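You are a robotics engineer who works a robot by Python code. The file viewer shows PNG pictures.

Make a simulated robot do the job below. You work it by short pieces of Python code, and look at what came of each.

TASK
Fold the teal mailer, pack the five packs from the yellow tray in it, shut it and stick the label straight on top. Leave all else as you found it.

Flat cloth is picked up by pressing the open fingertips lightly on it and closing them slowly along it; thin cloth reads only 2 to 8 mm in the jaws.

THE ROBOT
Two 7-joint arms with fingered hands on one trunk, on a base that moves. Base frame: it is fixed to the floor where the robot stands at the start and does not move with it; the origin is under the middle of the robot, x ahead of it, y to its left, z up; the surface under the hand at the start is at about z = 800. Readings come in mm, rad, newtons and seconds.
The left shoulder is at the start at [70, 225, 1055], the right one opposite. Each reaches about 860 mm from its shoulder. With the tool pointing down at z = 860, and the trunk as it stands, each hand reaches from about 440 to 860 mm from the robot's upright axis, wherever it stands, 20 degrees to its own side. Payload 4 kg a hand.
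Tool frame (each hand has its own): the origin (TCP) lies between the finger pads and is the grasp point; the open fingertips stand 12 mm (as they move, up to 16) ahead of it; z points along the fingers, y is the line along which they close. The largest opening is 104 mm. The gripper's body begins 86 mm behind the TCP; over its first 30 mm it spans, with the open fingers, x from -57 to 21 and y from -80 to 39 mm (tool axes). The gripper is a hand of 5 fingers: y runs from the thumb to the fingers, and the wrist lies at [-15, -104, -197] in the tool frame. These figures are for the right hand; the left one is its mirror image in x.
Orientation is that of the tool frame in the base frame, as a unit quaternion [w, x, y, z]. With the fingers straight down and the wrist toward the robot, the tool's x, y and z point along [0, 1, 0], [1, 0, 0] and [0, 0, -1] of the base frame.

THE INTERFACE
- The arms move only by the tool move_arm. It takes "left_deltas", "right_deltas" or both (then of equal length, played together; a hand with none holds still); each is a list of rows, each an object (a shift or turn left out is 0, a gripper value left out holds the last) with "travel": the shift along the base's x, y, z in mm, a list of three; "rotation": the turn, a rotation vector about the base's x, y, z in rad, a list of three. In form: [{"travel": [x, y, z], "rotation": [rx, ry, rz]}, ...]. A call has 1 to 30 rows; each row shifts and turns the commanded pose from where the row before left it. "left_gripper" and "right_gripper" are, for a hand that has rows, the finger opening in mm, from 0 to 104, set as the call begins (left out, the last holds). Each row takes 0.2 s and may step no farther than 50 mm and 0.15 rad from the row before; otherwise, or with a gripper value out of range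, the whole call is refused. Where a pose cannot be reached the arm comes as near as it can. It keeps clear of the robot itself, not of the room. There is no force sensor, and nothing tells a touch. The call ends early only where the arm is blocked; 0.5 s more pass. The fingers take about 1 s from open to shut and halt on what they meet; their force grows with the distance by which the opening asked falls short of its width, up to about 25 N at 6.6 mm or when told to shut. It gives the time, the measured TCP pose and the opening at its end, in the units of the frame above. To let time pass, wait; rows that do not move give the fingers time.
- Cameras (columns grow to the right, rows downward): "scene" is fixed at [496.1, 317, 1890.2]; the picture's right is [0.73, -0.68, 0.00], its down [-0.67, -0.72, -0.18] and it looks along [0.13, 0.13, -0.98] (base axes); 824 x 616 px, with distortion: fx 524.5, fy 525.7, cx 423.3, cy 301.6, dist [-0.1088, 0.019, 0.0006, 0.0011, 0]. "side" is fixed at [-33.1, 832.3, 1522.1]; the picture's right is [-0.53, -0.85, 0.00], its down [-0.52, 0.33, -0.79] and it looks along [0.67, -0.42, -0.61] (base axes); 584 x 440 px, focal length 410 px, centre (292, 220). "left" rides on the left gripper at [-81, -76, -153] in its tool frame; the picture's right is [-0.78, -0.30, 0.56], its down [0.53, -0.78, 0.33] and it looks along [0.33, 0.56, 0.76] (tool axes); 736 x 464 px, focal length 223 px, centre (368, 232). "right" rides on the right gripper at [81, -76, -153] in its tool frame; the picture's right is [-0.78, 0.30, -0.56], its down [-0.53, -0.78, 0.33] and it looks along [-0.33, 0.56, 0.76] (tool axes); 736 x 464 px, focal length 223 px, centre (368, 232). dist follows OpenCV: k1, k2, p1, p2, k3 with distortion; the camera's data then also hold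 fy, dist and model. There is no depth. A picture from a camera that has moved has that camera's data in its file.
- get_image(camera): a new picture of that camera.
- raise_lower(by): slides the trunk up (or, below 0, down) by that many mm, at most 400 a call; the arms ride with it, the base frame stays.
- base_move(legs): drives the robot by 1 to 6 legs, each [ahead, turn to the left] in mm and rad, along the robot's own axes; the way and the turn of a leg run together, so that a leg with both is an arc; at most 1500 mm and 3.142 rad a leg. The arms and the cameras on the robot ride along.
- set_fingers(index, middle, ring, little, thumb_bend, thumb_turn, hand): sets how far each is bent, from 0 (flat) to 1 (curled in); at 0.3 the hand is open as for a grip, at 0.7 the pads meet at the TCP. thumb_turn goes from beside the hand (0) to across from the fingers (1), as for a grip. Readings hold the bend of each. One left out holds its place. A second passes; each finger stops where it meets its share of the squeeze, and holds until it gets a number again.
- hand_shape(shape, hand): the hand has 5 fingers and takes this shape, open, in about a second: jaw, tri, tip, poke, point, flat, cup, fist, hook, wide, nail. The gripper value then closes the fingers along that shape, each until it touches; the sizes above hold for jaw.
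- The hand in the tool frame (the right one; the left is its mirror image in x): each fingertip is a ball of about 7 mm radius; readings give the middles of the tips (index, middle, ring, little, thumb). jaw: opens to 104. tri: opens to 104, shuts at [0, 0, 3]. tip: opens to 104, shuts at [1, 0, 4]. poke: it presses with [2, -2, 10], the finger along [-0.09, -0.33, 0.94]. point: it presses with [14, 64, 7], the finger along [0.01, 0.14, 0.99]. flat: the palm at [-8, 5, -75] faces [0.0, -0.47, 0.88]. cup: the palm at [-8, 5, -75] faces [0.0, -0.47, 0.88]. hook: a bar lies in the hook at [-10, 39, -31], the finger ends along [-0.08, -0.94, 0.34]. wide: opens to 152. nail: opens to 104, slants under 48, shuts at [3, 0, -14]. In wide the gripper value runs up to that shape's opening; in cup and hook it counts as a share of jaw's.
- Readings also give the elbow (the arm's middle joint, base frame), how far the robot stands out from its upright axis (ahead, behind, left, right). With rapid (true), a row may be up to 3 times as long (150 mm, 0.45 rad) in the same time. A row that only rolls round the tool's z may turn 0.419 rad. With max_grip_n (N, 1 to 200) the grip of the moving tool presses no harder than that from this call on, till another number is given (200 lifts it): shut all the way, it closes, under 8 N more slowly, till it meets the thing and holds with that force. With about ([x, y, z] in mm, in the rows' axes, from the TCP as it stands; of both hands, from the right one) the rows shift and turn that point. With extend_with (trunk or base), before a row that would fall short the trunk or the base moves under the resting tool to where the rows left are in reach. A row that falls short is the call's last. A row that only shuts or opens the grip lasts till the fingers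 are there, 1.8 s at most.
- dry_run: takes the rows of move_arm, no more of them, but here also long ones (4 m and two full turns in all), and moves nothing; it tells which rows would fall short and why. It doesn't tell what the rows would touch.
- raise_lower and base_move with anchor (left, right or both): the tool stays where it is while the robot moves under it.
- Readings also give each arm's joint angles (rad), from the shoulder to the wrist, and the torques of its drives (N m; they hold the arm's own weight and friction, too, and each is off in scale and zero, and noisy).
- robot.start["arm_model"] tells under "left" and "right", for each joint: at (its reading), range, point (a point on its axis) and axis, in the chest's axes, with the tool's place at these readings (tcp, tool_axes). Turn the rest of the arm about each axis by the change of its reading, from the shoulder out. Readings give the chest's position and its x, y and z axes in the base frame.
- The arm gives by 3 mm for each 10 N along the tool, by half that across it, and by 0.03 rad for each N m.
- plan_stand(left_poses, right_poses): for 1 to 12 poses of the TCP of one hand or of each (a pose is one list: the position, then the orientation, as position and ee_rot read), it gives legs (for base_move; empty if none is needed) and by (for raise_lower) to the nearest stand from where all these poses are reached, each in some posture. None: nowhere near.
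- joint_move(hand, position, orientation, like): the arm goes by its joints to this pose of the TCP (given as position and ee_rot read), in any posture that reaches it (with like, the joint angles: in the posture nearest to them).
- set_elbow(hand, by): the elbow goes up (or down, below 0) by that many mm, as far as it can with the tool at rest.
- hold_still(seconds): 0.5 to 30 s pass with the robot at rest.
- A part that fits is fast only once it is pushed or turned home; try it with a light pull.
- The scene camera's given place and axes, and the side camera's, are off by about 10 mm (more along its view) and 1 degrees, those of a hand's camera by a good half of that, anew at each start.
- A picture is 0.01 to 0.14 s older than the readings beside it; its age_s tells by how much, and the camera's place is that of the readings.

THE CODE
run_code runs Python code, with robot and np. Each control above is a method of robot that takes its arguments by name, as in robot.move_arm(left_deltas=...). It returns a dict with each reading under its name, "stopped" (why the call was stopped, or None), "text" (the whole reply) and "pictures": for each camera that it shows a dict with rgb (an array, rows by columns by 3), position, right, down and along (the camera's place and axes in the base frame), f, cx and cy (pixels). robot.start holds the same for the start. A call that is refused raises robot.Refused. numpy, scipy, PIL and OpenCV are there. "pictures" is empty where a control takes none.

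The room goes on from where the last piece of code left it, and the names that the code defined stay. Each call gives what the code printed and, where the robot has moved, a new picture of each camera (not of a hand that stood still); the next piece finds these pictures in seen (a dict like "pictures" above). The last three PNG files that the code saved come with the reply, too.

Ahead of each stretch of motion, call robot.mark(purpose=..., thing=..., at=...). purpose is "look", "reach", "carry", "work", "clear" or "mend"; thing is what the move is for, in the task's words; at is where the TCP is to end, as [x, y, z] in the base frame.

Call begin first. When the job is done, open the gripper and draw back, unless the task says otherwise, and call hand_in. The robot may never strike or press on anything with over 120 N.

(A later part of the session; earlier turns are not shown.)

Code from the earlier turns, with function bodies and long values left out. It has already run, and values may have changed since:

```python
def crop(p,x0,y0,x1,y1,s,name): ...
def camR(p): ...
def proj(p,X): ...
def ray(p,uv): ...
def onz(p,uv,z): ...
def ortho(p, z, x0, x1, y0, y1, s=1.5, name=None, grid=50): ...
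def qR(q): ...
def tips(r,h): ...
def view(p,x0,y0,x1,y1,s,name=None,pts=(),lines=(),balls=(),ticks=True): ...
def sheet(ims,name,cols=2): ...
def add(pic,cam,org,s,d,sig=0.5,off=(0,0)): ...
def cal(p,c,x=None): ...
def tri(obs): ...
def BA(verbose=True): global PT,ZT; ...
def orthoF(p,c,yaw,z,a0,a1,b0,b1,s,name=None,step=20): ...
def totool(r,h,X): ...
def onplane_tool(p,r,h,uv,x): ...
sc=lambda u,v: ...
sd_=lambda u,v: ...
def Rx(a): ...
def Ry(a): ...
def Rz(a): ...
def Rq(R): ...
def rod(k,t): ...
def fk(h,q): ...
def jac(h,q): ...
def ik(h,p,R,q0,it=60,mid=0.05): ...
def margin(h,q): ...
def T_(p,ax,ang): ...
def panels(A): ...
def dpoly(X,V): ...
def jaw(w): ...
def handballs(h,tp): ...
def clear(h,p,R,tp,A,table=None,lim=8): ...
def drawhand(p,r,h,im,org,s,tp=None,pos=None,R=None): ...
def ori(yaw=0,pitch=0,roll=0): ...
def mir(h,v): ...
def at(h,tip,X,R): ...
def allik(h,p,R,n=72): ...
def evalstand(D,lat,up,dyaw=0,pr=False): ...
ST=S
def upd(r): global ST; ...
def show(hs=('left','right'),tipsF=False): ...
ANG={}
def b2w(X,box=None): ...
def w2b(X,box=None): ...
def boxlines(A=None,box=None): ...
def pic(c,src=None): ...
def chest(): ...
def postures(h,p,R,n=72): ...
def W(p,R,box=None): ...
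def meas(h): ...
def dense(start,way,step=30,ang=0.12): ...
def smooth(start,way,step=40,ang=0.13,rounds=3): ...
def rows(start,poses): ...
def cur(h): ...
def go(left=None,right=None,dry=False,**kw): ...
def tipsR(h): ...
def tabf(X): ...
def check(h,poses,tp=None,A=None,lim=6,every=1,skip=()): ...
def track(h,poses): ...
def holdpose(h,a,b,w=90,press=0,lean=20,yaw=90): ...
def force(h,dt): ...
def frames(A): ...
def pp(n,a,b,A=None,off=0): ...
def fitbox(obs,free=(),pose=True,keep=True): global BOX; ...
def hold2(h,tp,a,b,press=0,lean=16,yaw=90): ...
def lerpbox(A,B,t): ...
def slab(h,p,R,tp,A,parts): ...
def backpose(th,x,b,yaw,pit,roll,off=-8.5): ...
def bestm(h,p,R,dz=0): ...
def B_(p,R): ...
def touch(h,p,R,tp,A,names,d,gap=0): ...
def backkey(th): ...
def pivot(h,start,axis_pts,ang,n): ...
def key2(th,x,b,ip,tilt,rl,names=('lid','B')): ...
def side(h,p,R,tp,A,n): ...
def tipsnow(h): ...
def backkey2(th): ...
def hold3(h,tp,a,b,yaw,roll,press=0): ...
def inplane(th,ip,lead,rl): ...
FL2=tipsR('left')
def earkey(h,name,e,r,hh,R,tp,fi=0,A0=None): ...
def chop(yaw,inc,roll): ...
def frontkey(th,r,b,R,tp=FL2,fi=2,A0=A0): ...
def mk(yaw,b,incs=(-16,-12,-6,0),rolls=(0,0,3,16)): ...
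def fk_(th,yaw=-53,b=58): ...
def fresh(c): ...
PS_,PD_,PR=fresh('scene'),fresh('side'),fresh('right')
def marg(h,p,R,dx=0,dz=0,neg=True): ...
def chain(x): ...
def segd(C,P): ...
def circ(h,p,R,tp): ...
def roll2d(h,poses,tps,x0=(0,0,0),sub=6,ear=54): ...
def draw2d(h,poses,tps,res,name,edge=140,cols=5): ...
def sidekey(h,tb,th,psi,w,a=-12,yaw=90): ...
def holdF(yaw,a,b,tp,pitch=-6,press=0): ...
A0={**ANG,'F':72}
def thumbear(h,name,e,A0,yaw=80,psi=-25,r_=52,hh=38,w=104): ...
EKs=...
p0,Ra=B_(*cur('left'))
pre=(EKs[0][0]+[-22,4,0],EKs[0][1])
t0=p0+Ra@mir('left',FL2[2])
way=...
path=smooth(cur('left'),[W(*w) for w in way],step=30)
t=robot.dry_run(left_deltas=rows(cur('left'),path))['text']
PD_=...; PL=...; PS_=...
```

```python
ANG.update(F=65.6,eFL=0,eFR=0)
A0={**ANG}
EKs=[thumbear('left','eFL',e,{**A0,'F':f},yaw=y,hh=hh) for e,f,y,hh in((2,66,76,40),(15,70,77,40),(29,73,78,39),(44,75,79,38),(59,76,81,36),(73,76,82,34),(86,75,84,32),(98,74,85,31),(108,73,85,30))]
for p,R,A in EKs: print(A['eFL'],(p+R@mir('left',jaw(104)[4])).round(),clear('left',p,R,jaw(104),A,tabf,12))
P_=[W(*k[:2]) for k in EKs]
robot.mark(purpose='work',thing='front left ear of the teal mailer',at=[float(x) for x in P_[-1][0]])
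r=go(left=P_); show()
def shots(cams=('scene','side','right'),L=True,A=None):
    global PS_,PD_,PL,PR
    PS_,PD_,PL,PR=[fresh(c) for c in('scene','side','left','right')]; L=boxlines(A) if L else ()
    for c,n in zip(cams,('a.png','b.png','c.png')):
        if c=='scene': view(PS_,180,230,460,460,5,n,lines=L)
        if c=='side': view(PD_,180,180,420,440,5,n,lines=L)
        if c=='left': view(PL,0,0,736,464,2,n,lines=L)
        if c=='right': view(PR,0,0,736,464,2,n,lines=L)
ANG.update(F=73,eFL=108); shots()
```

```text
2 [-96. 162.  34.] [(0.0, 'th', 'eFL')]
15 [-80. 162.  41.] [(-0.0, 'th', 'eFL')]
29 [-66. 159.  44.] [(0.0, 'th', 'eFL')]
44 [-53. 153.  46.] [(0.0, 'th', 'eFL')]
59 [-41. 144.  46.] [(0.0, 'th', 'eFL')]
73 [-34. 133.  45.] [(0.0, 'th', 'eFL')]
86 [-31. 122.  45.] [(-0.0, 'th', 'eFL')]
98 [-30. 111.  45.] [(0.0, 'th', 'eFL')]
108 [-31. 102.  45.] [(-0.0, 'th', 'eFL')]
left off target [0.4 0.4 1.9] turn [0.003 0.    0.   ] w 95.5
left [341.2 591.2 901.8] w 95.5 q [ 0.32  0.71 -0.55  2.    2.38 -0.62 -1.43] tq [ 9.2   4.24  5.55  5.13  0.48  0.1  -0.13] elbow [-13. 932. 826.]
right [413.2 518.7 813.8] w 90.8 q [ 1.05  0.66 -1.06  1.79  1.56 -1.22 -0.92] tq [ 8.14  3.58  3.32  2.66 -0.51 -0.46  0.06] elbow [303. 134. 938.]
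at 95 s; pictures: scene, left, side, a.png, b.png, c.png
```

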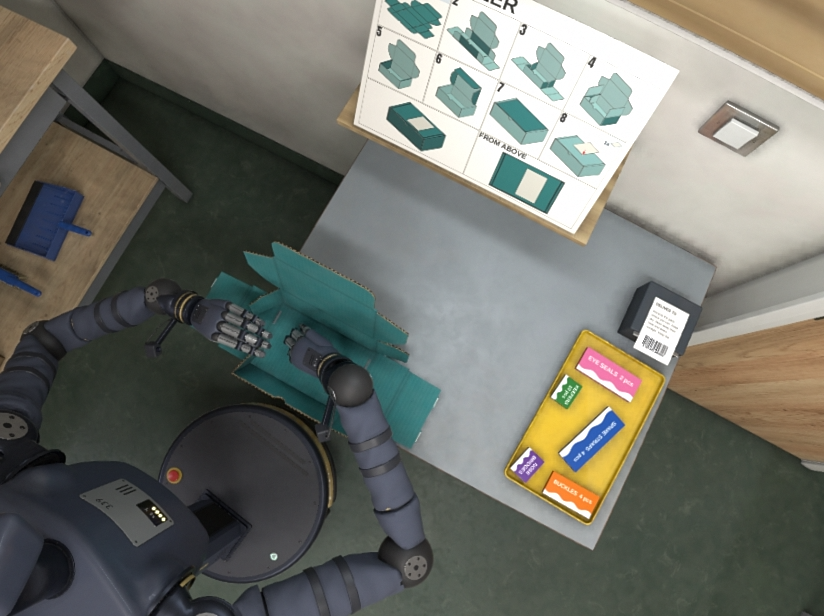

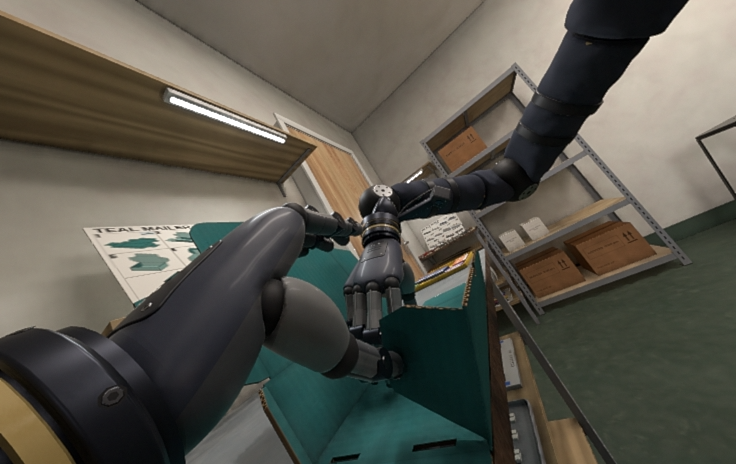

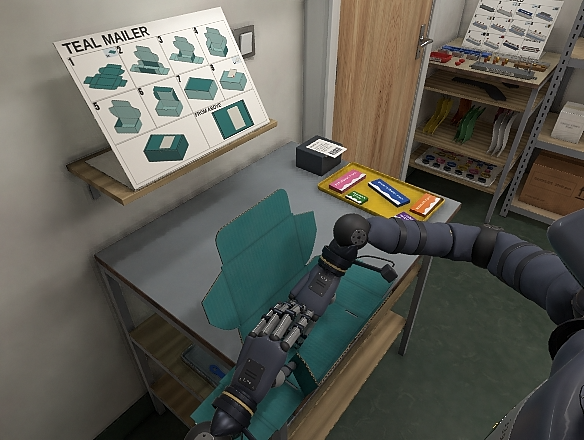

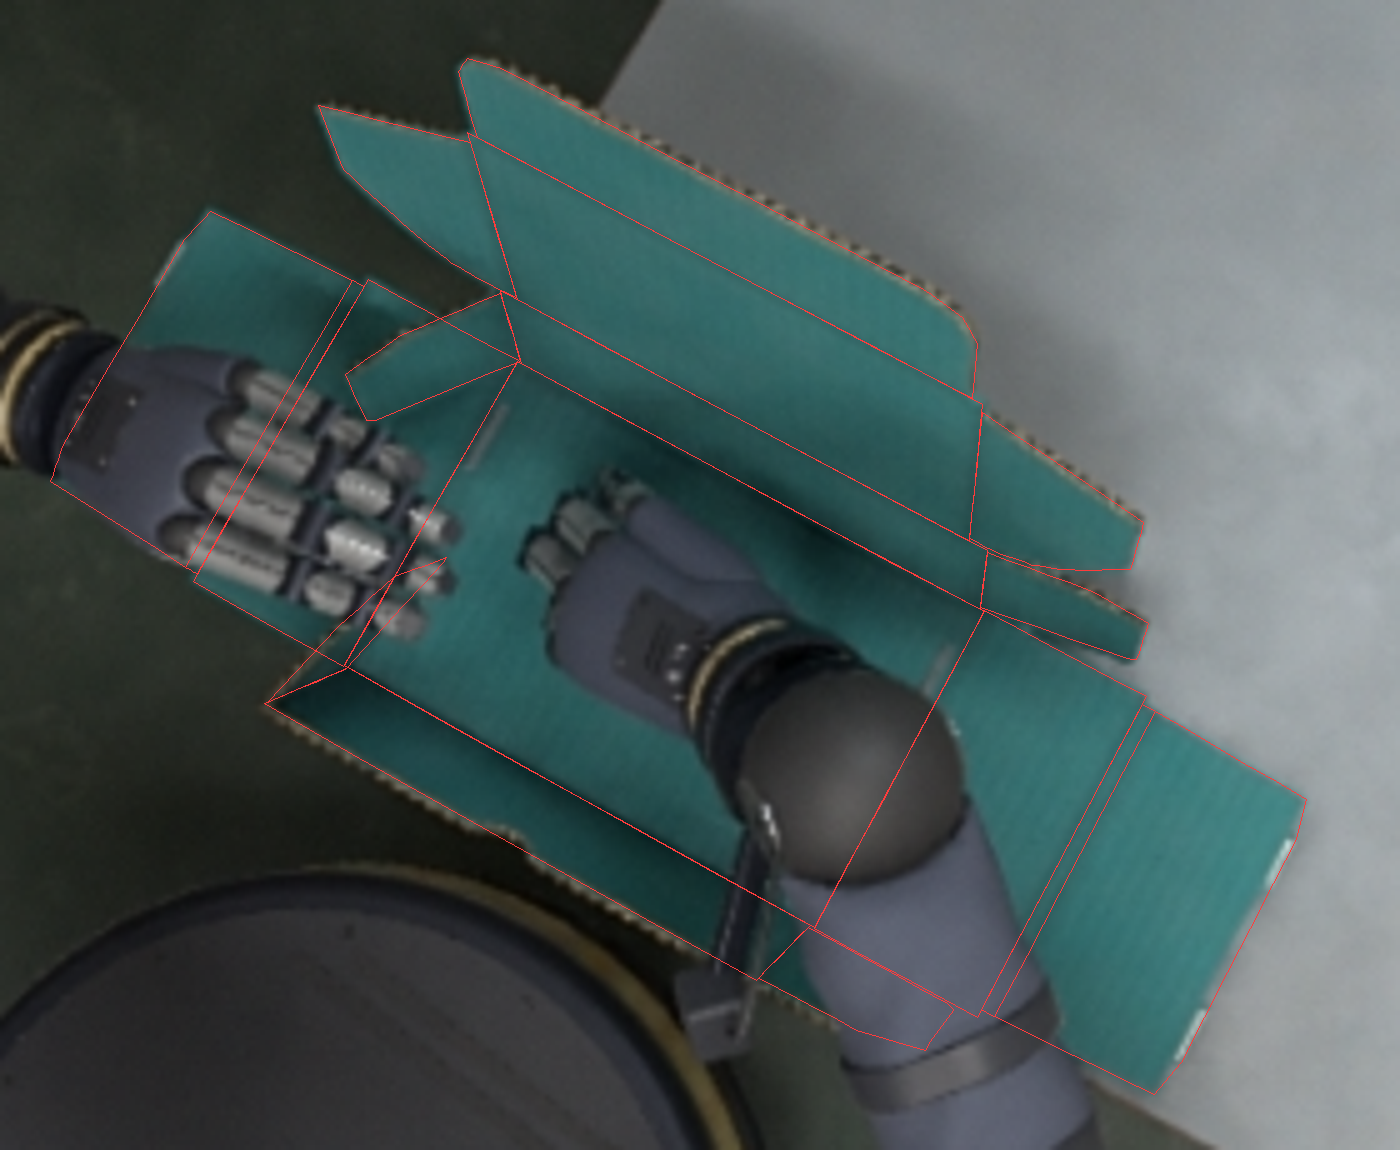

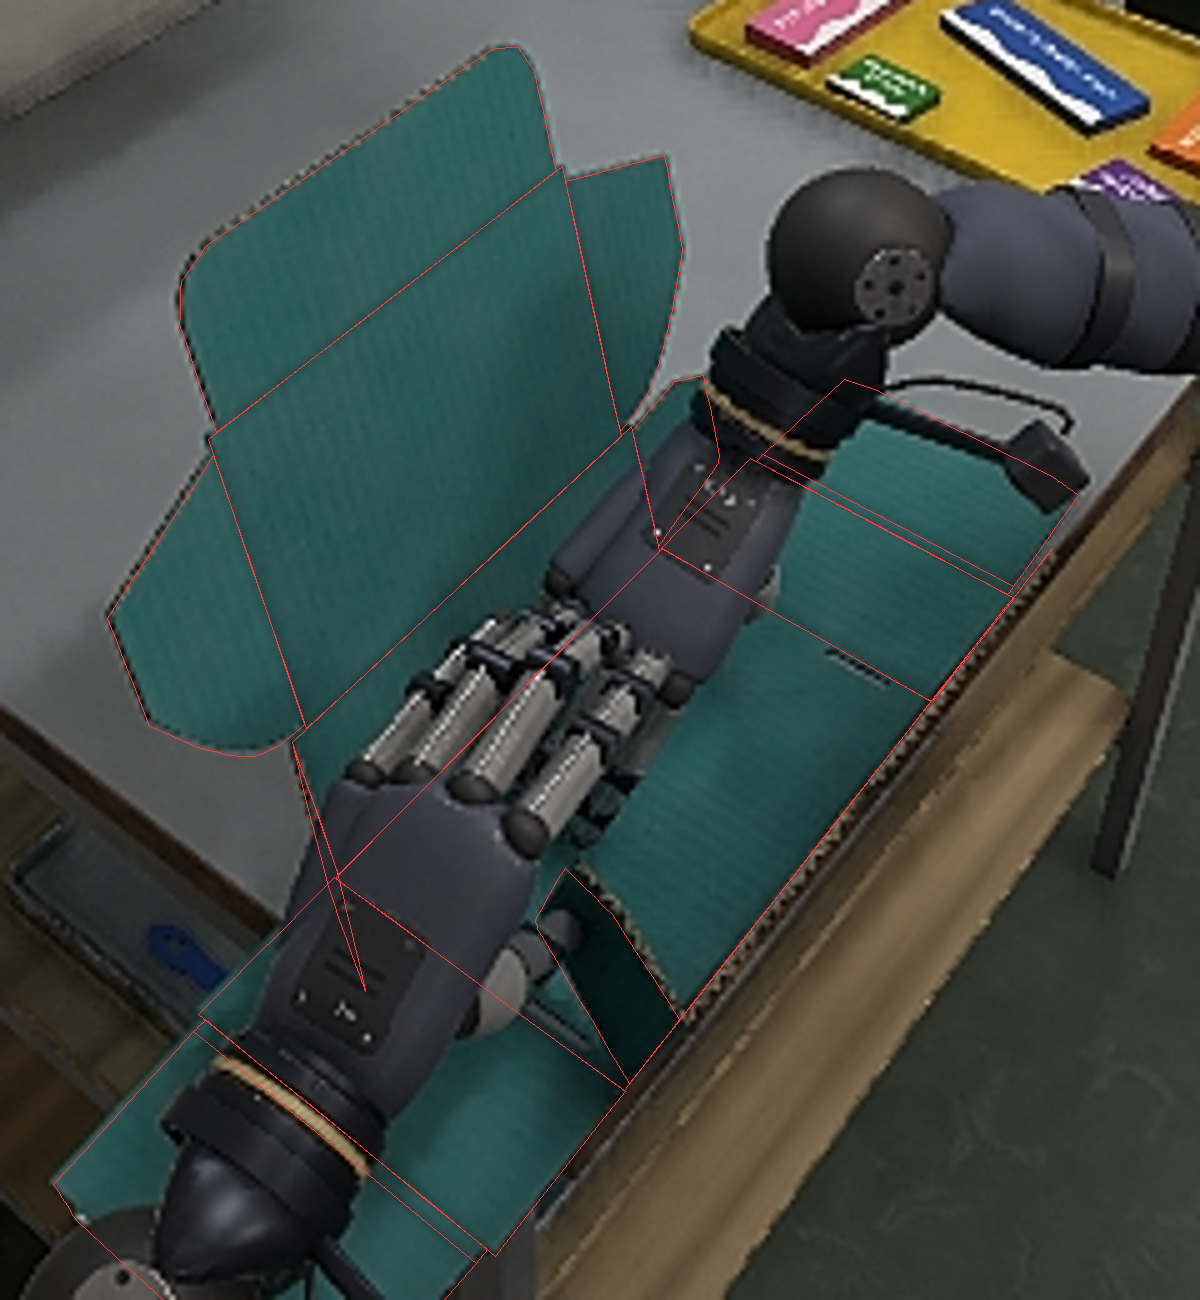

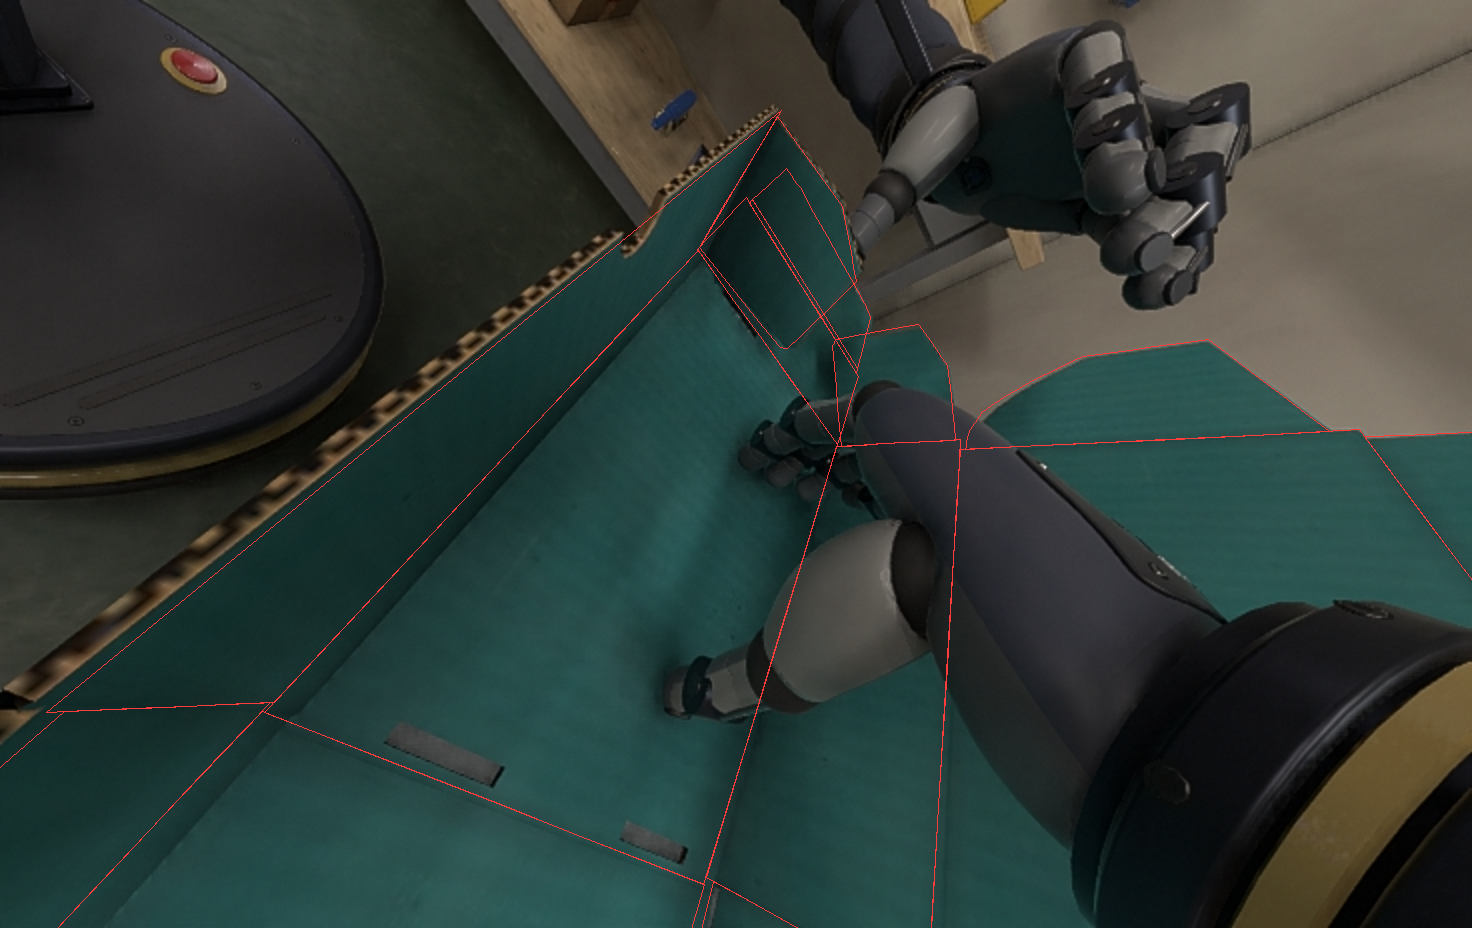

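```python
robot.mark(purpose='work',thing='front left ear of the teal mailer',at=[float(x) for x in cur('left')[0]])
r=upd(robot.hold_still(seconds=15)); show(); print(tipsR('left').round())
WL=56
SK=[(206,-104,-8),(203,-78,-7),(196,-52,-6),(186,-28,-5),(173,-6,-4),(158,13,-5),(143,26,-9),(131,35,-16),(123,40,-26),(120.5,42,-37),(120.5,42,-48),(120.5,42,-60),(120.5,41,-72)]
PS2=[sidekey('left',*k,WL) for k in SK]; TP2=[jaw(WL)]*len(PS2)
for w,ps in((30,-80),(6,-86)): PS2.append(sidekey('left',120.5,37,ps,w)); TP2.append(jaw(w))
res=roll2d('left',PS2,TP2,ear=70)
for r_,k in zip(res,PS2): print(r_[0].round(),r_[1],round(r_[2],1),round(marg('left',*W(*k))[0],2))
draw2d('left',PS2,TP2,res,'a.png')
```

```text
left [341.2 590.8 900.8] w 94.7 q [ 0.32  0.71 -0.55  2.    2.38 -0.62 -1.43] tq [ 9.99  4.6   5.2   4.8   0.57 -0.04 -0.09] elbow [-13. 932. 826.]
right [413.2 518.6 814.5] w 86.8 q [ 1.05  0.66 -1.06  1.79  1.56 -1.22 -0.92] tq [ 8.48  2.59  3.1   2.92 -0.38 -0.41  0.07] elbow [303. 134. 938.]
[[  7.  59.   2.]
 [-11.  59.   4.]
 [-28.  60.   0.]
 [-43.  57. -19.]
 [  1. -55.   2.]]
[1. 0. 0.] ['f2'] -0.0 0.38
[11.  4.  3.] ['f1', 'f2'] -0.0 0.38
[21.  9.  8.] ['f1'] 0.0 0.43
[38.  6.  4.] ['f0', 'f1'] -0.0 0.47
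[54. 10.  5.] ['f0', 'f1'] -0.0 0.47
[65. 24. 13.] ['f1'] 0.0 0.53
[50. 49. 44.] ['f0', 'f1', 'th'] -0.0 0.61
[73. 39. 35.] ['f0', 'f1', 'th'] -0.0 0.67
[86. 35. 31.] ['f0', 'f1', 'th'] -0.0 0.68
[89. 40. 36.] ['f0', 'f1', 'th'] 0.0 0.61
[89. 47. 43.] ['f0', 'f1', 'th'] -0.0 0.56
[89. 54. 50.] ['f0', 'f1', 'th'] -0.0 0.53
[89. 60. 56.] ['f0', 'f1', 'th'] -0.0 0.53
[89. 76. 73.] ['f0', 'f1', 'th'] -0.0 0.54
[89. 91. 91.] ['f0', 'f1', 'th'] -0.0 0.54
at 110 s; pictures: scene, side, a.png
```

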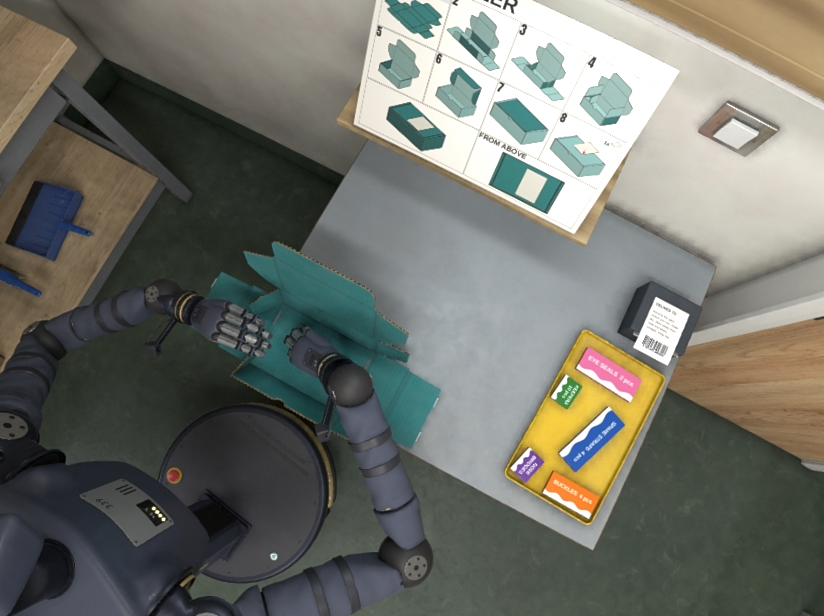

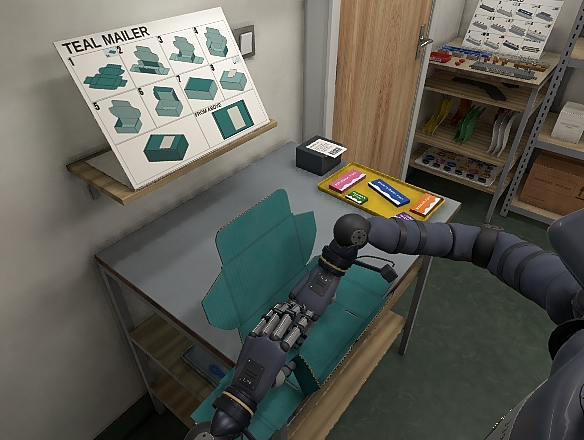

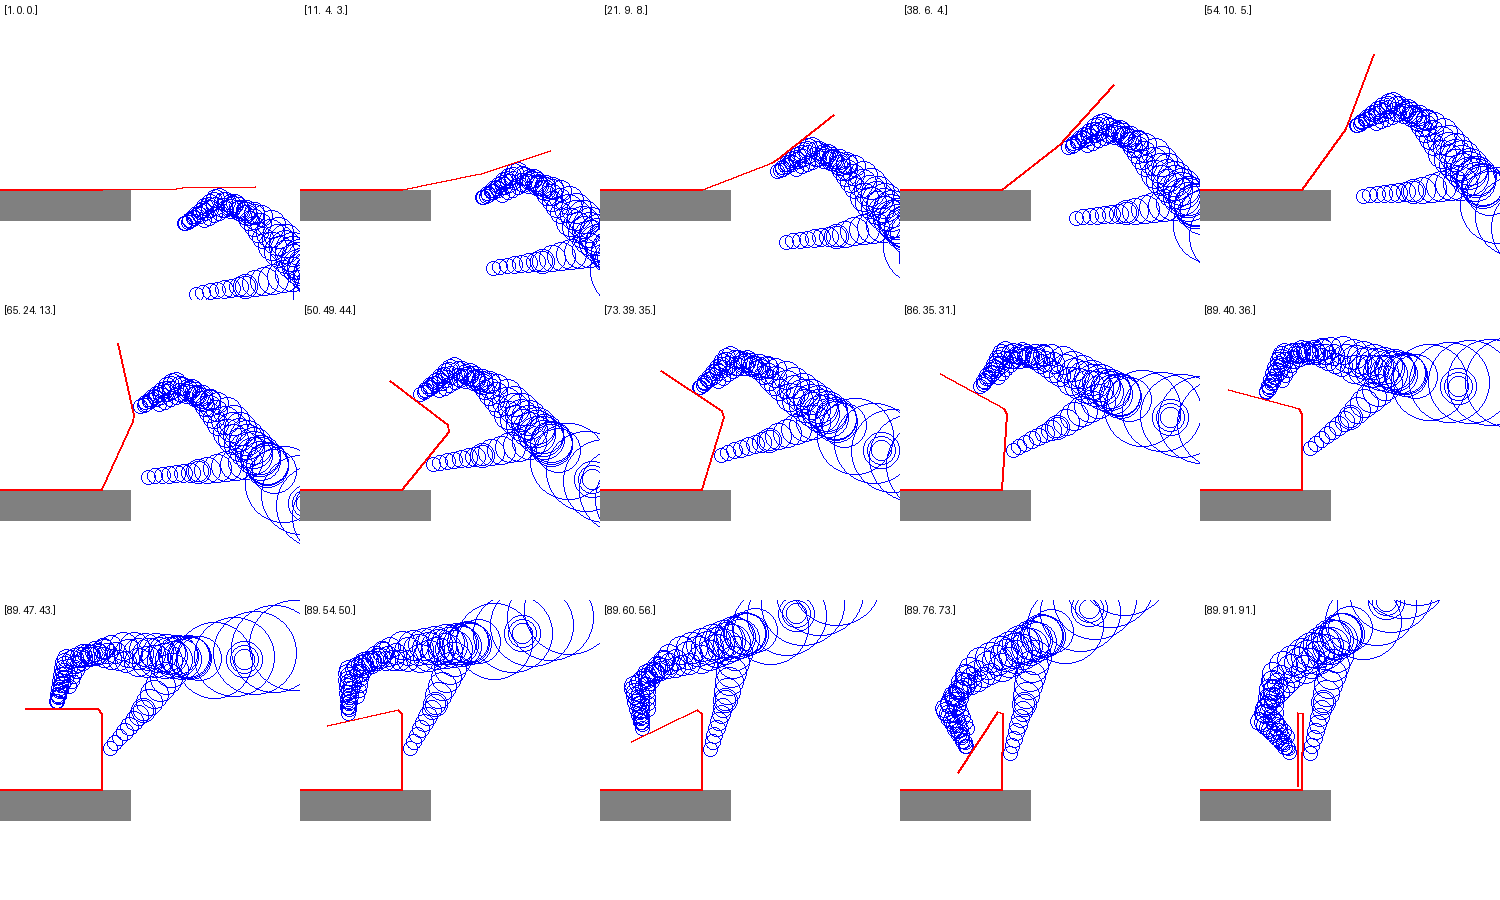

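```python
SK=[(200,-112,-8),(198,-84,-5),(191,-58,-2),(180,-34,1),(166,-11,3),(150,9,4),(136,23,4),(127,32,-3),(122,39,-15),(120.5,42,-27),(120.5,42,-38),(120.5,42,-49),(120.5,42,-60),(120.5,41,-71)]
PS2=[sidekey('left',*k,WL,a=-14) for k in SK]; TP2=[jaw(WL)]*len(PS2)
res=roll2d('left',PS2,TP2,ear=70)
for r_,k in zip(res,PS2): print(r_[0].round(),r_[1],round(r_[2],1),round(marg('left',*W(*k))[0],2))
A0={**ANG,'F':64,'eFL':55}
p0,Ra=B_(*cur('left')); th_=jaw(WL)[4]
way=[(p0+[2,70,-8],Ra),at('left',th_,(-25,325,25),ori(-82,90-22)),at('left',th_,(-20,325,-118),ori(-84,90-13)),PS2[0]]
pathL=smooth(cur('left'),[W(*w) for w in way],step=44)
print(len(pathL)); check('left',pathL,jaw(WL),A0,lim=12); track('left',pathL)
TPH=jaw(104)
HF=holdF(20,-19,-42,TPH,pitch=-6); print(HF[0].round(1),(HF[0]+TPH@HF[1].T).round())
for f in(58,64,90): print(f,clear('right',*HF,TPH,{**A0,'F':f},tabf,10))
p1,Rb=B_(*cur('right'))
way=[(p1+[0,0,45],Rb),(p1+[-25,-10,105],ori(70,-2,-8)),(HF[0]+[2,0,95],ori(28,-5,-2)),(HF[0]+[0,0,30],HF[1]),(HF[0]+[0,0,6],HF[1])]
pathR=smooth(cur('right'),[W(*w) for w in way],step=30)+[W(HF[0]+[0,0,-1],HF[1]),W(HF[0]+[0,0,-5],HF[1])]
print(len(pathR)); check('right',pathR,TPH,A0,lim=8); track('right',pathR)
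n=len(pathR)+3-len(pathL)
go(left=pathL,right=[cur('right')]*3+pathR,dry=True)
```

```text
[0. 0. 0.] [] 6.3 0.37
[8. 3. 3.] ['f1', 'f2'] -0.0 0.36
[18.  7.  6.] ['f1'] 0.0 0.39
[34.  5.  4.] ['f0', 'f1'] 0.0 0.38
[51.  8.  4.] ['f0', 'f1'] -0.0 0.43
[64. 19.  9.] ['f1'] 0.0 0.48
[57. 42. 36.] ['f0', 'f1', 'th'] 0.0 0.49
[78. 25. 21.] ['f0', 'f1', 'th'] -0.0 0.54
[87. 24. 20.] ['f0', 'f1', 'th'] -0.0 0.67
[89. 32. 27.] ['f0', 'f1', 'th'] -0.0 0.66
[89. 41. 35.] ['f0', 'f1', 'th'] -0.0 0.59
[89. 48. 44.] ['f0', 'f1', 'th'] 0.0 0.55
[89. 54. 50.] ['f0', 'f1', 'th'] -0.0 0.52
[89. 59. 56.] ['f0', 'f1', 'th'] -0.0 0.52
11
0 [(3.1, 'th', 'eFL')]
9 [(7.7, 'f2', 'iL'), (9.0, 'f1', 'iL')]
10 [(6.3, 'f2', 'iL'), (7.5, 'f1', 'iL')]
left end q [ 0.14  0.27  0.    1.13  2.34 -1.69 -1.83] least margin 0.3 elbow [-19. 810. 752.]
[-74.8 -59.1  20. ] [[ -22.  -34.   11.]
 [ -16.  -50.   10.]
 [  -9.  -65.   15.]
 [  -5.  -79.   35.]
 [-131.  -79.   24.]]
58 [(-4.2, 'th', 'F'), (1.5, 'f0', 'floor'), (1.5, 'f1', 'floor'), (3.5, 'f0', 'TABLE'), (3.5, 'f1', 'TABLE'), (6.3, 'f2', 'floor'), (8.3, 'f2', 'TABLE')]
64 [(-1.4, 'th', 'F'), (1.5, 'f0', 'floor'), (1.5, 'f1', 'floor'), (3.5, 'f0', 'TABLE'), (3.5, 'f1', 'TABLE'), (6.3, 'f2', 'floor'), (8.3, 'f2', 'TABLE')]
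90 [(1.5, 'f0', 'floor'), (1.5, 'f1', 'floor'), (3.5, 'f0', 'TABLE'), (3.5, 'f1', 'TABLE'), (6.3, 'f2', 'floor'), (8.3, 'f2', 'TABLE')]
15
12 [(2.6, 'th', 'F'), (7.5, 'f0', 'floor'), (7.5, 'f1', 'floor')]
13 [(-2.0, 'th', 'F'), (0.5, 'f0', 'floor'), (0.5, 'f1', 'floor'), (2.5, 'f0', 'TABLE'), (2.5, 'f1', 'TABLE'), (5.3, 'f2', 'floor'), (7.3, 'f2', 'TABLE')]
14 [(-3.7, 'th', 'F'), (-3.5, 'f0', 'floor'), (-3.5, 'f1', 'floor'), (-1.5, 'f0', 'TABLE'), (-1.5, 'f1', 'TABLE'), (1.3, 'f2', 'floor'), (3.3, 'f2', 'TABLE')]
right end q [ 1.19  0.86 -1.32  2.35  0.9  -1.43  0.93] least margin 0.16 elbow [288.  82. 983.]
every row is in reach
left fingertips at the last pose, as now bent (base frame): [[311.0, 695.0, 782.0], [329.0, 700.0, 782.0], [343.0, 710.0, 783.0], [351.0, 733.0, 783.0], [311.0, 713.0, 669.0]]
right fingertips at the last pose, as now bent (base frame): [[380.0, 485.0, 803.0], [391.0, 472.0, 804.0], [402.0, 461.0, 809.0], [412.0, 449.0, 826.0], [305.0, 415.0, 816.0]]
at 112 s; pictures: scene, side
```

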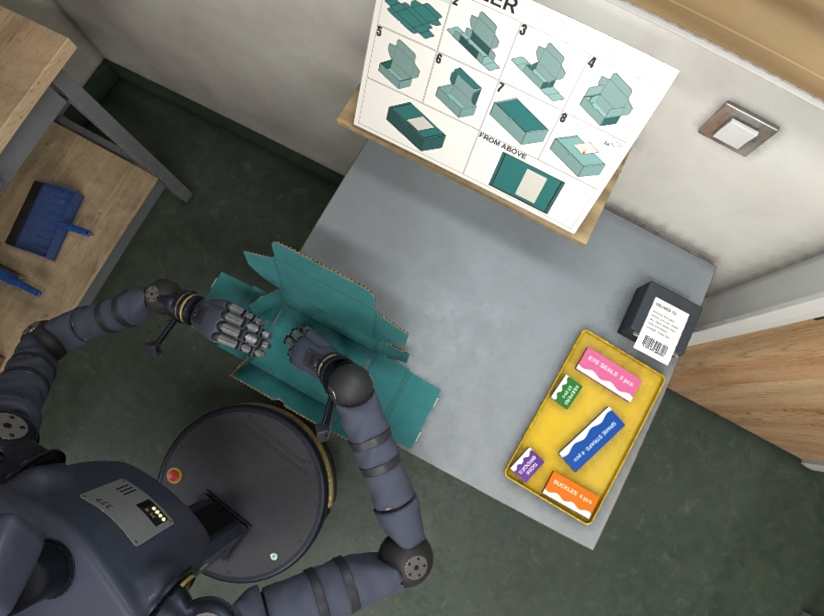

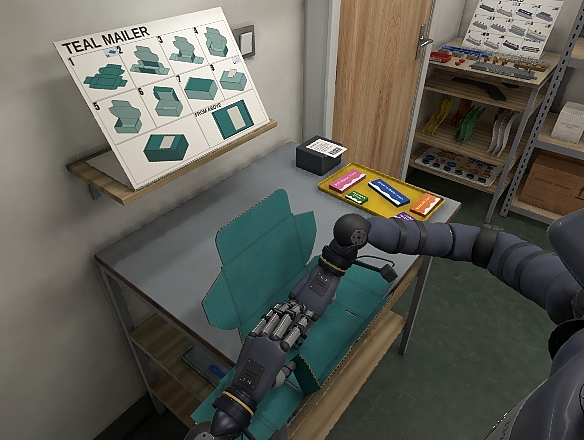

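```python
HF=holdF(18,-21,-42,TPH,pitch=-14); print(HF[0].round(1),(HF[0]+TPH@HF[1].T).round())
for f in(56,62,68): print(f,[c for c in clear('right',*HF,TPH,{**A0,'F':f},tabf,10) if c[2]=='F'])
way=[(p1+[0,0,45],Rb),(p1+[-25,-10,105],ori(70,-4,-8)),(HF[0]+[2,0,85],ori(26,-12,-2)),(HF[0]+[0,0,30],HF[1]),(HF[0]+[0,0,7],HF[1])]
pathR=smooth(cur('right'),[W(*w) for w in way],step=30)+[W(HF[0]+[0,0,0],HF[1]),W(HF[0]+[0,0,-5],HF[1])]
print(len(pathR)); check('right',pathR,TPH,A0,lim=6); track('right',pathR)
PRr=[cur('right')]*2+pathR; PLl=pathL+[pathL[-1]]*(len(PRr)-len(pathL))
t=robot.dry_run(left_deltas=rows(cur('left'),PLl),right_deltas=rows(cur('right'),PRr))['text']; print(t[:200])
if t.startswith('every'):
    robot.mark(purpose='reach',thing='left side flap of the teal mailer',at=[float(x) for x in pathL[-1][0]])
    r=go(left=PLl,right=PRr,left_gripper=WL,right_gripper=104); show()
    ANG.update(F=65,eFL=55); shots(('scene','side','left'))
```

```text
[-75.7 -56.1  28. ] [[ -24.  -34.   11.]
 [ -18.  -50.   10.]
 [ -11.  -65.   15.]
 [  -6.  -78.   35.]
 [-132.  -74.   41.]]
56 [(-2.3, 'th', 'F')]
62 [(1.2, 'th', 'F')]
68 [(5.4, 'th', 'F')]
16
13 [(5.9, 'th', 'F')]
14 [(1.5, 'f0', 'floor'), (1.5, 'f1', 'floor'), (2.1, 'th', 'F'), (3.5, 'f0', 'TABLE'), (3.5, 'f1', 'TABLE')]
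15 [(-3.5, 'f0', 'floor'), (-3.5, 'f1', 'floor'), (-1.5, 'f0', 'TABLE'), (-1.5, 'f1', 'TABLE'), (0.1, 'th', 'F'), (1.1, 'f2', 'floor'), (3.1, 'f2', 'TABLE')]
right end q [ 1.33  0.79 -1.39  2.26  1.08 -1.5   0.97] least margin 0.25 elbow [ 309.  104. 1008.]
every row is in reach
left fingertips at the last pose, as now bent (base frame): [[311.0, 695.0, 782.0], [329.0, 700.0, 782.0], [343.0, 710.0, 783.0], [351.0, 733.0, 783.0], [311.0, 713.0, 669.0]]
ri
left off target [ 2.5 -0.3 -2.7] turn [ 0.002 -0.003 -0.002] w 55.6
right off target [0.1 2.7 3.8] turn [ 0.018 -0.023 -0.003] w 103.5
left [316.4 707.8 721.1] w 55.6 q [ 0.16  0.31 -0.07  1.11  2.4  -1.67 -1.87] tq [ 9.63  4.07  2.59  5.51  0.84 -0.44 -0.06] elbow [-17. 819. 756.]
right [343.1 451.5 826.6] w 103.5 q [ 1.16  0.75 -1.21  2.27  1.   -1.61  0.92] tq [ 6.95  3.11  2.59  2.42 -0.04 -0.43  0.09] elbow [303. 111. 971.]
at 119 s; pictures: scene, right, left, side, a.png, b.png, c.png
```

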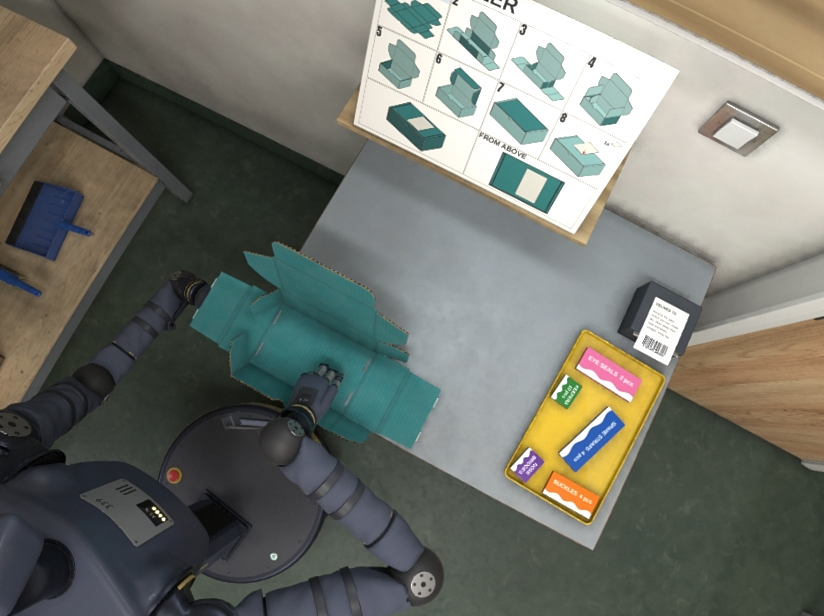

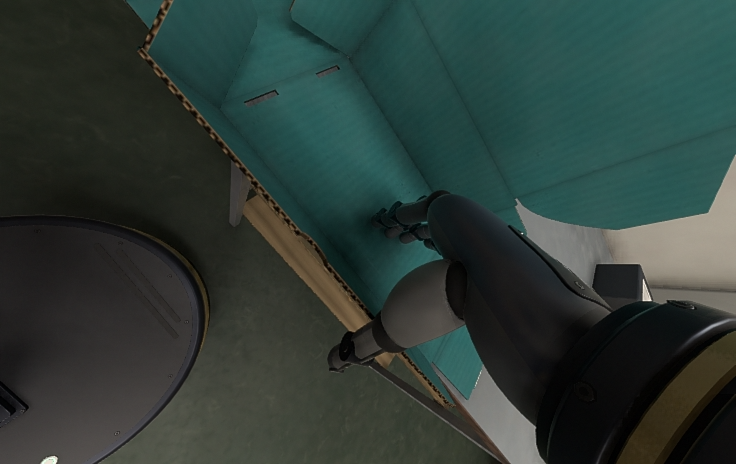

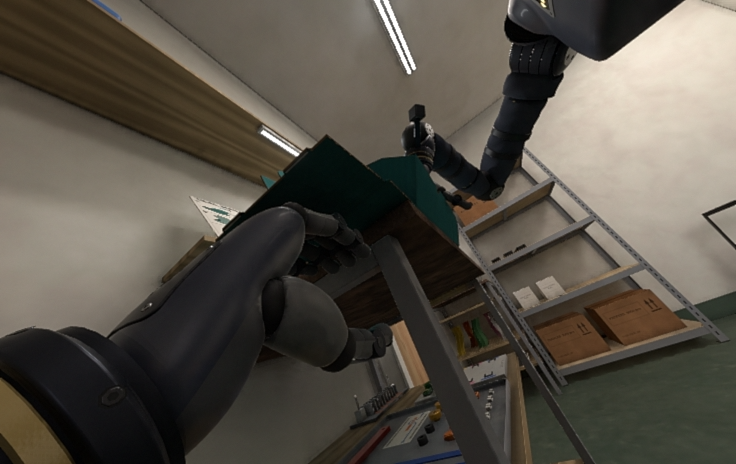

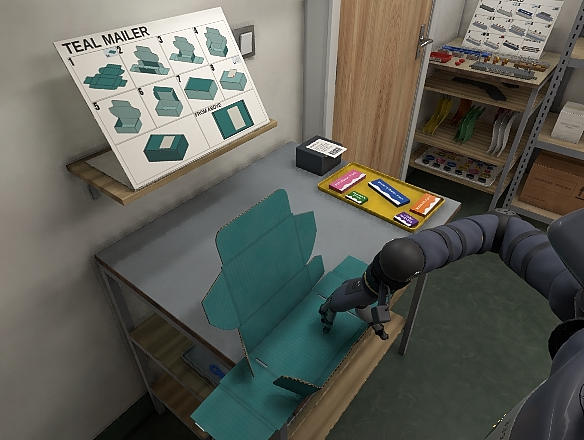

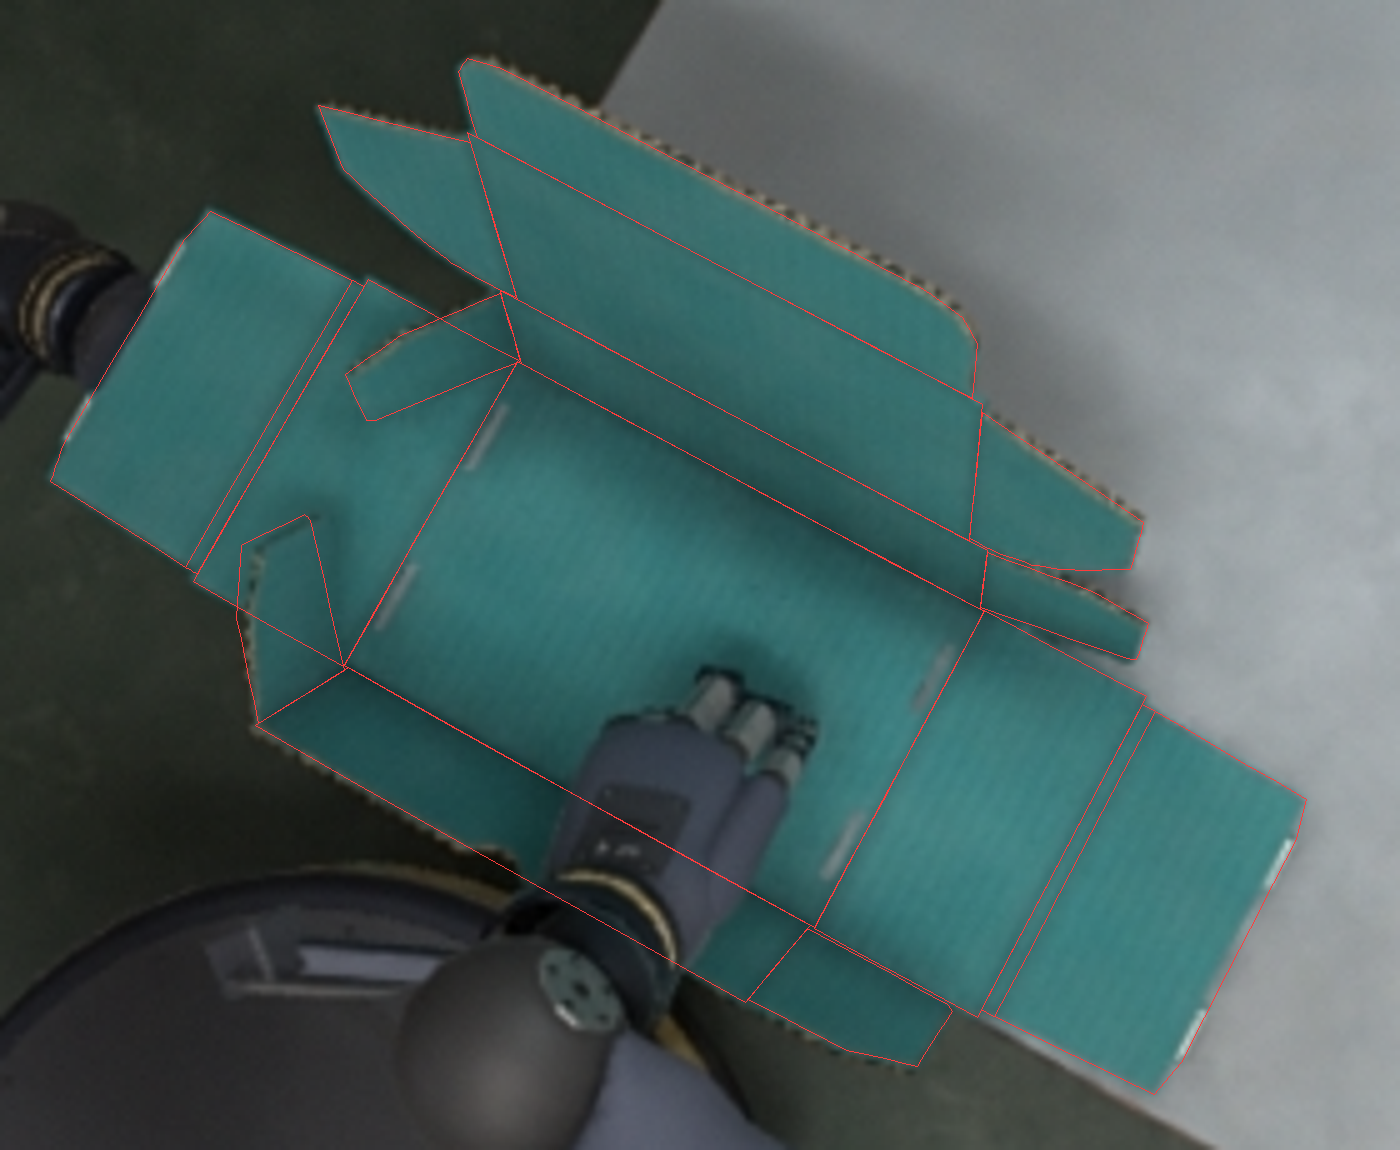

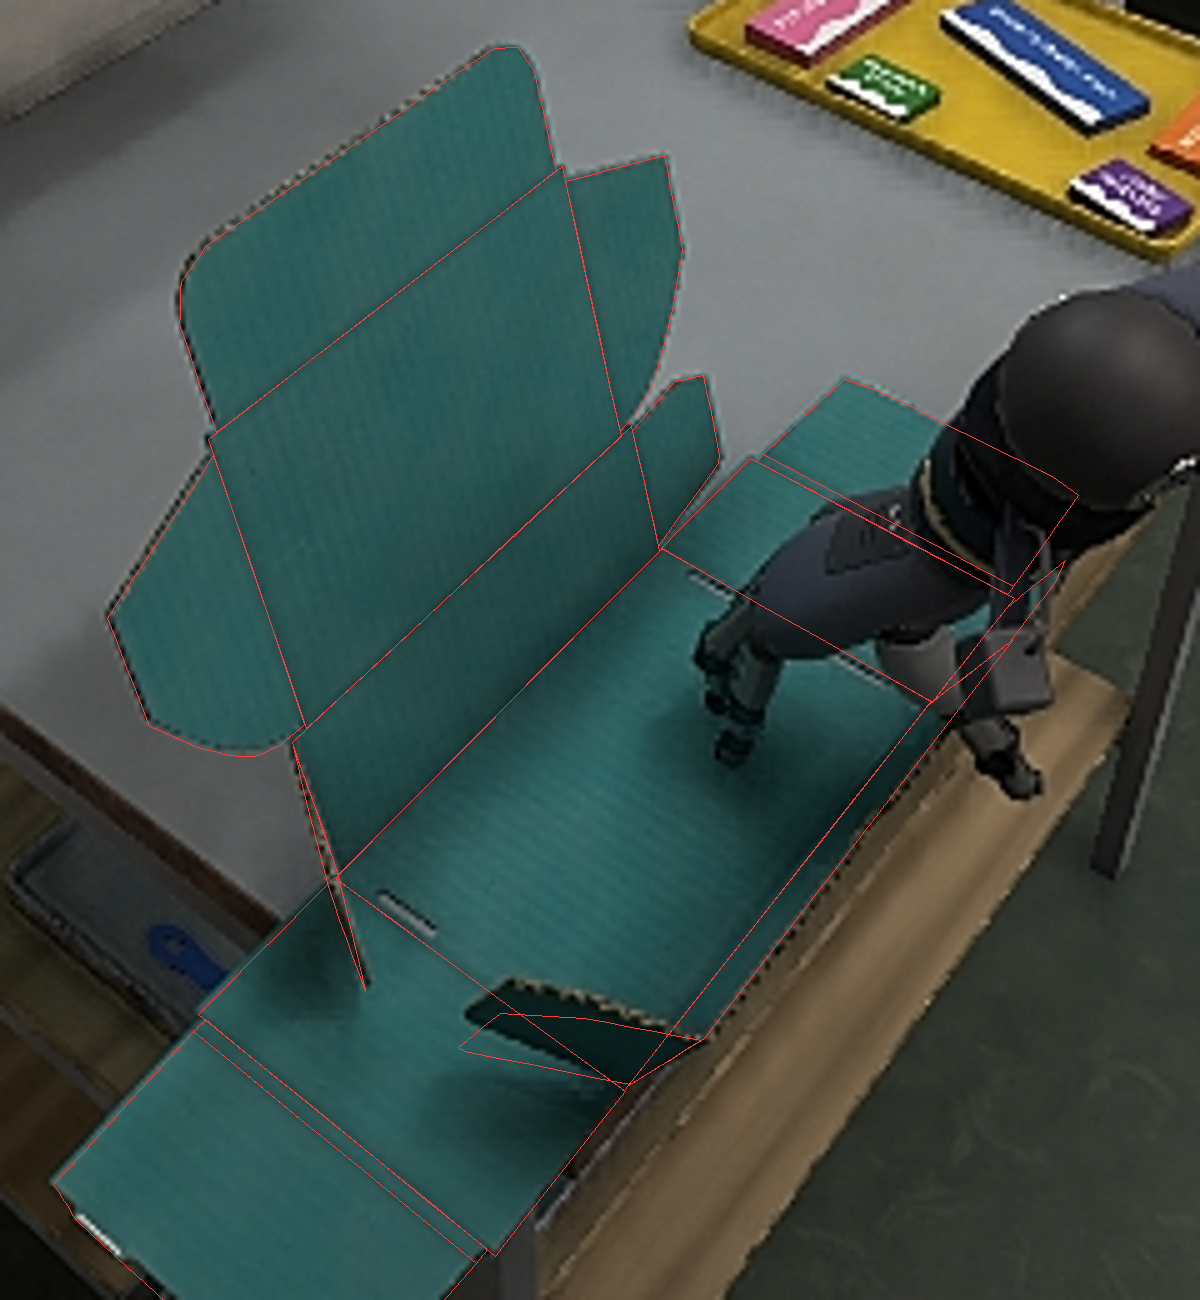

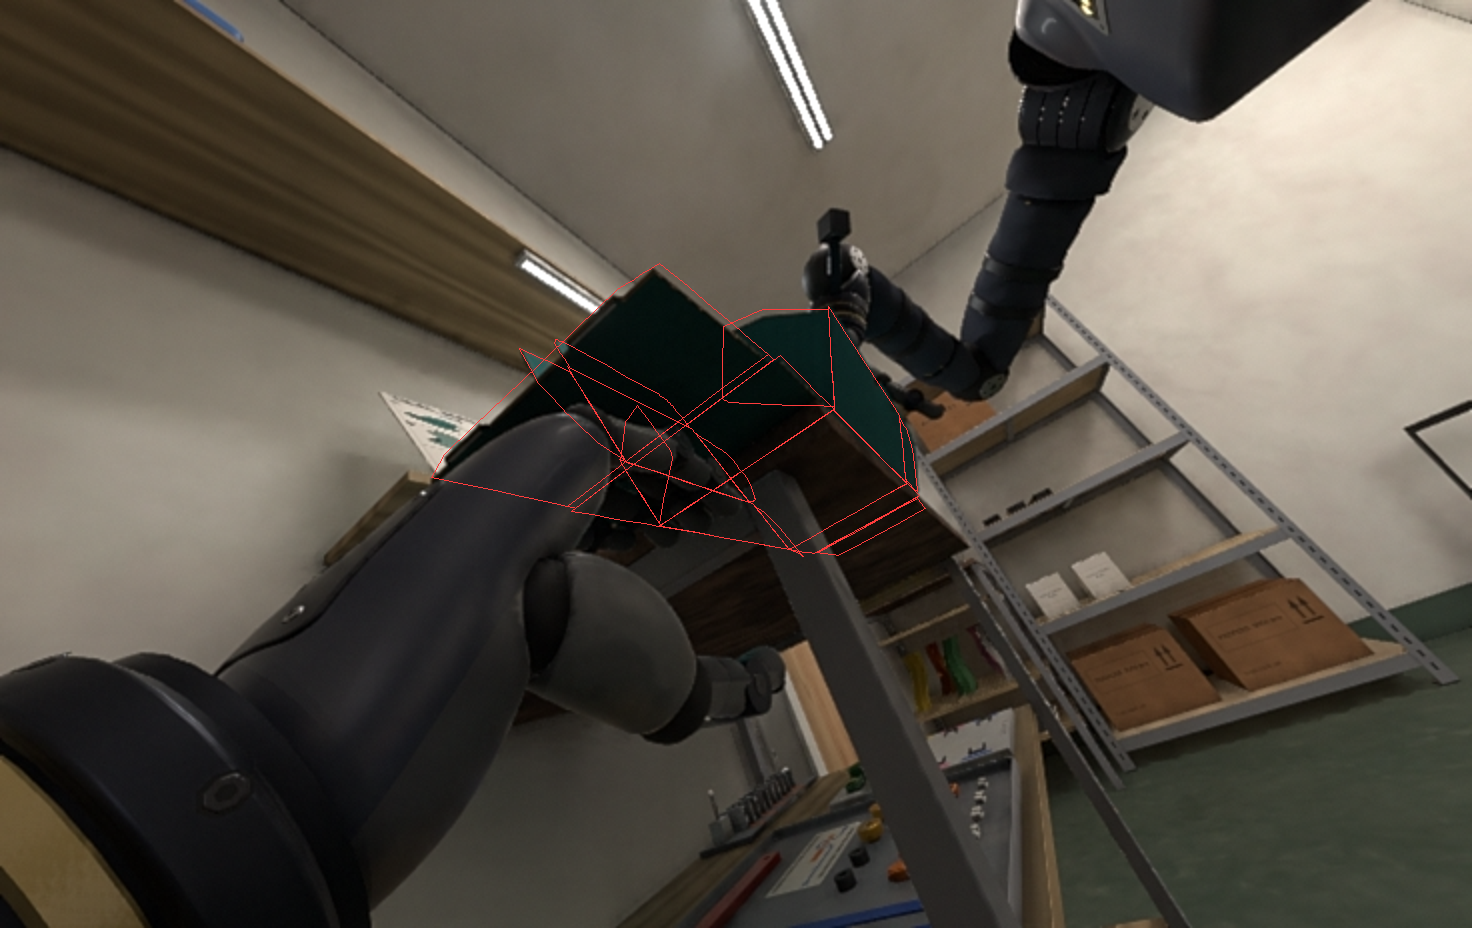

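```python
fitbox([(PS_,(180,230),5,[('eFL',-126,177.5,257,540),('eFL',-142,110,257,724),('F',-144.5,-110,745,1003)]),
        (PD_,(180,180),5,[('eFL',-126,177.5,513,983),('eFL',-77,177,467,1016),('eFL',-142,110,706,1040)])],free=('F','eFL'),pose=False)
view(PR,0,0,736,464,2,'a.png',lines=boxlines())
print(w2b(tips(ST,'right')).round(1), ST['right_bend'])
```

```text
fit [394.9 527.4 799.8] 20.08 table p,q [ 72.  139.6] {'F': 64.1, 'eFL': 64.2} res [2.  0.4 0.3 0.9 0.5 0.8]
[[ -22.4  -32.1   10.6]
 [ -18.8  -48.1   10.7]
 [ -10.6  -63.4   15. ]
 [  -5.9  -75.6   36.1]
 [-131.3  -71.2   37.7]] [0.3, 0.32, 0.3, 0.31, 0.3, 0.97]
at 119 s; pictures: a.png
```

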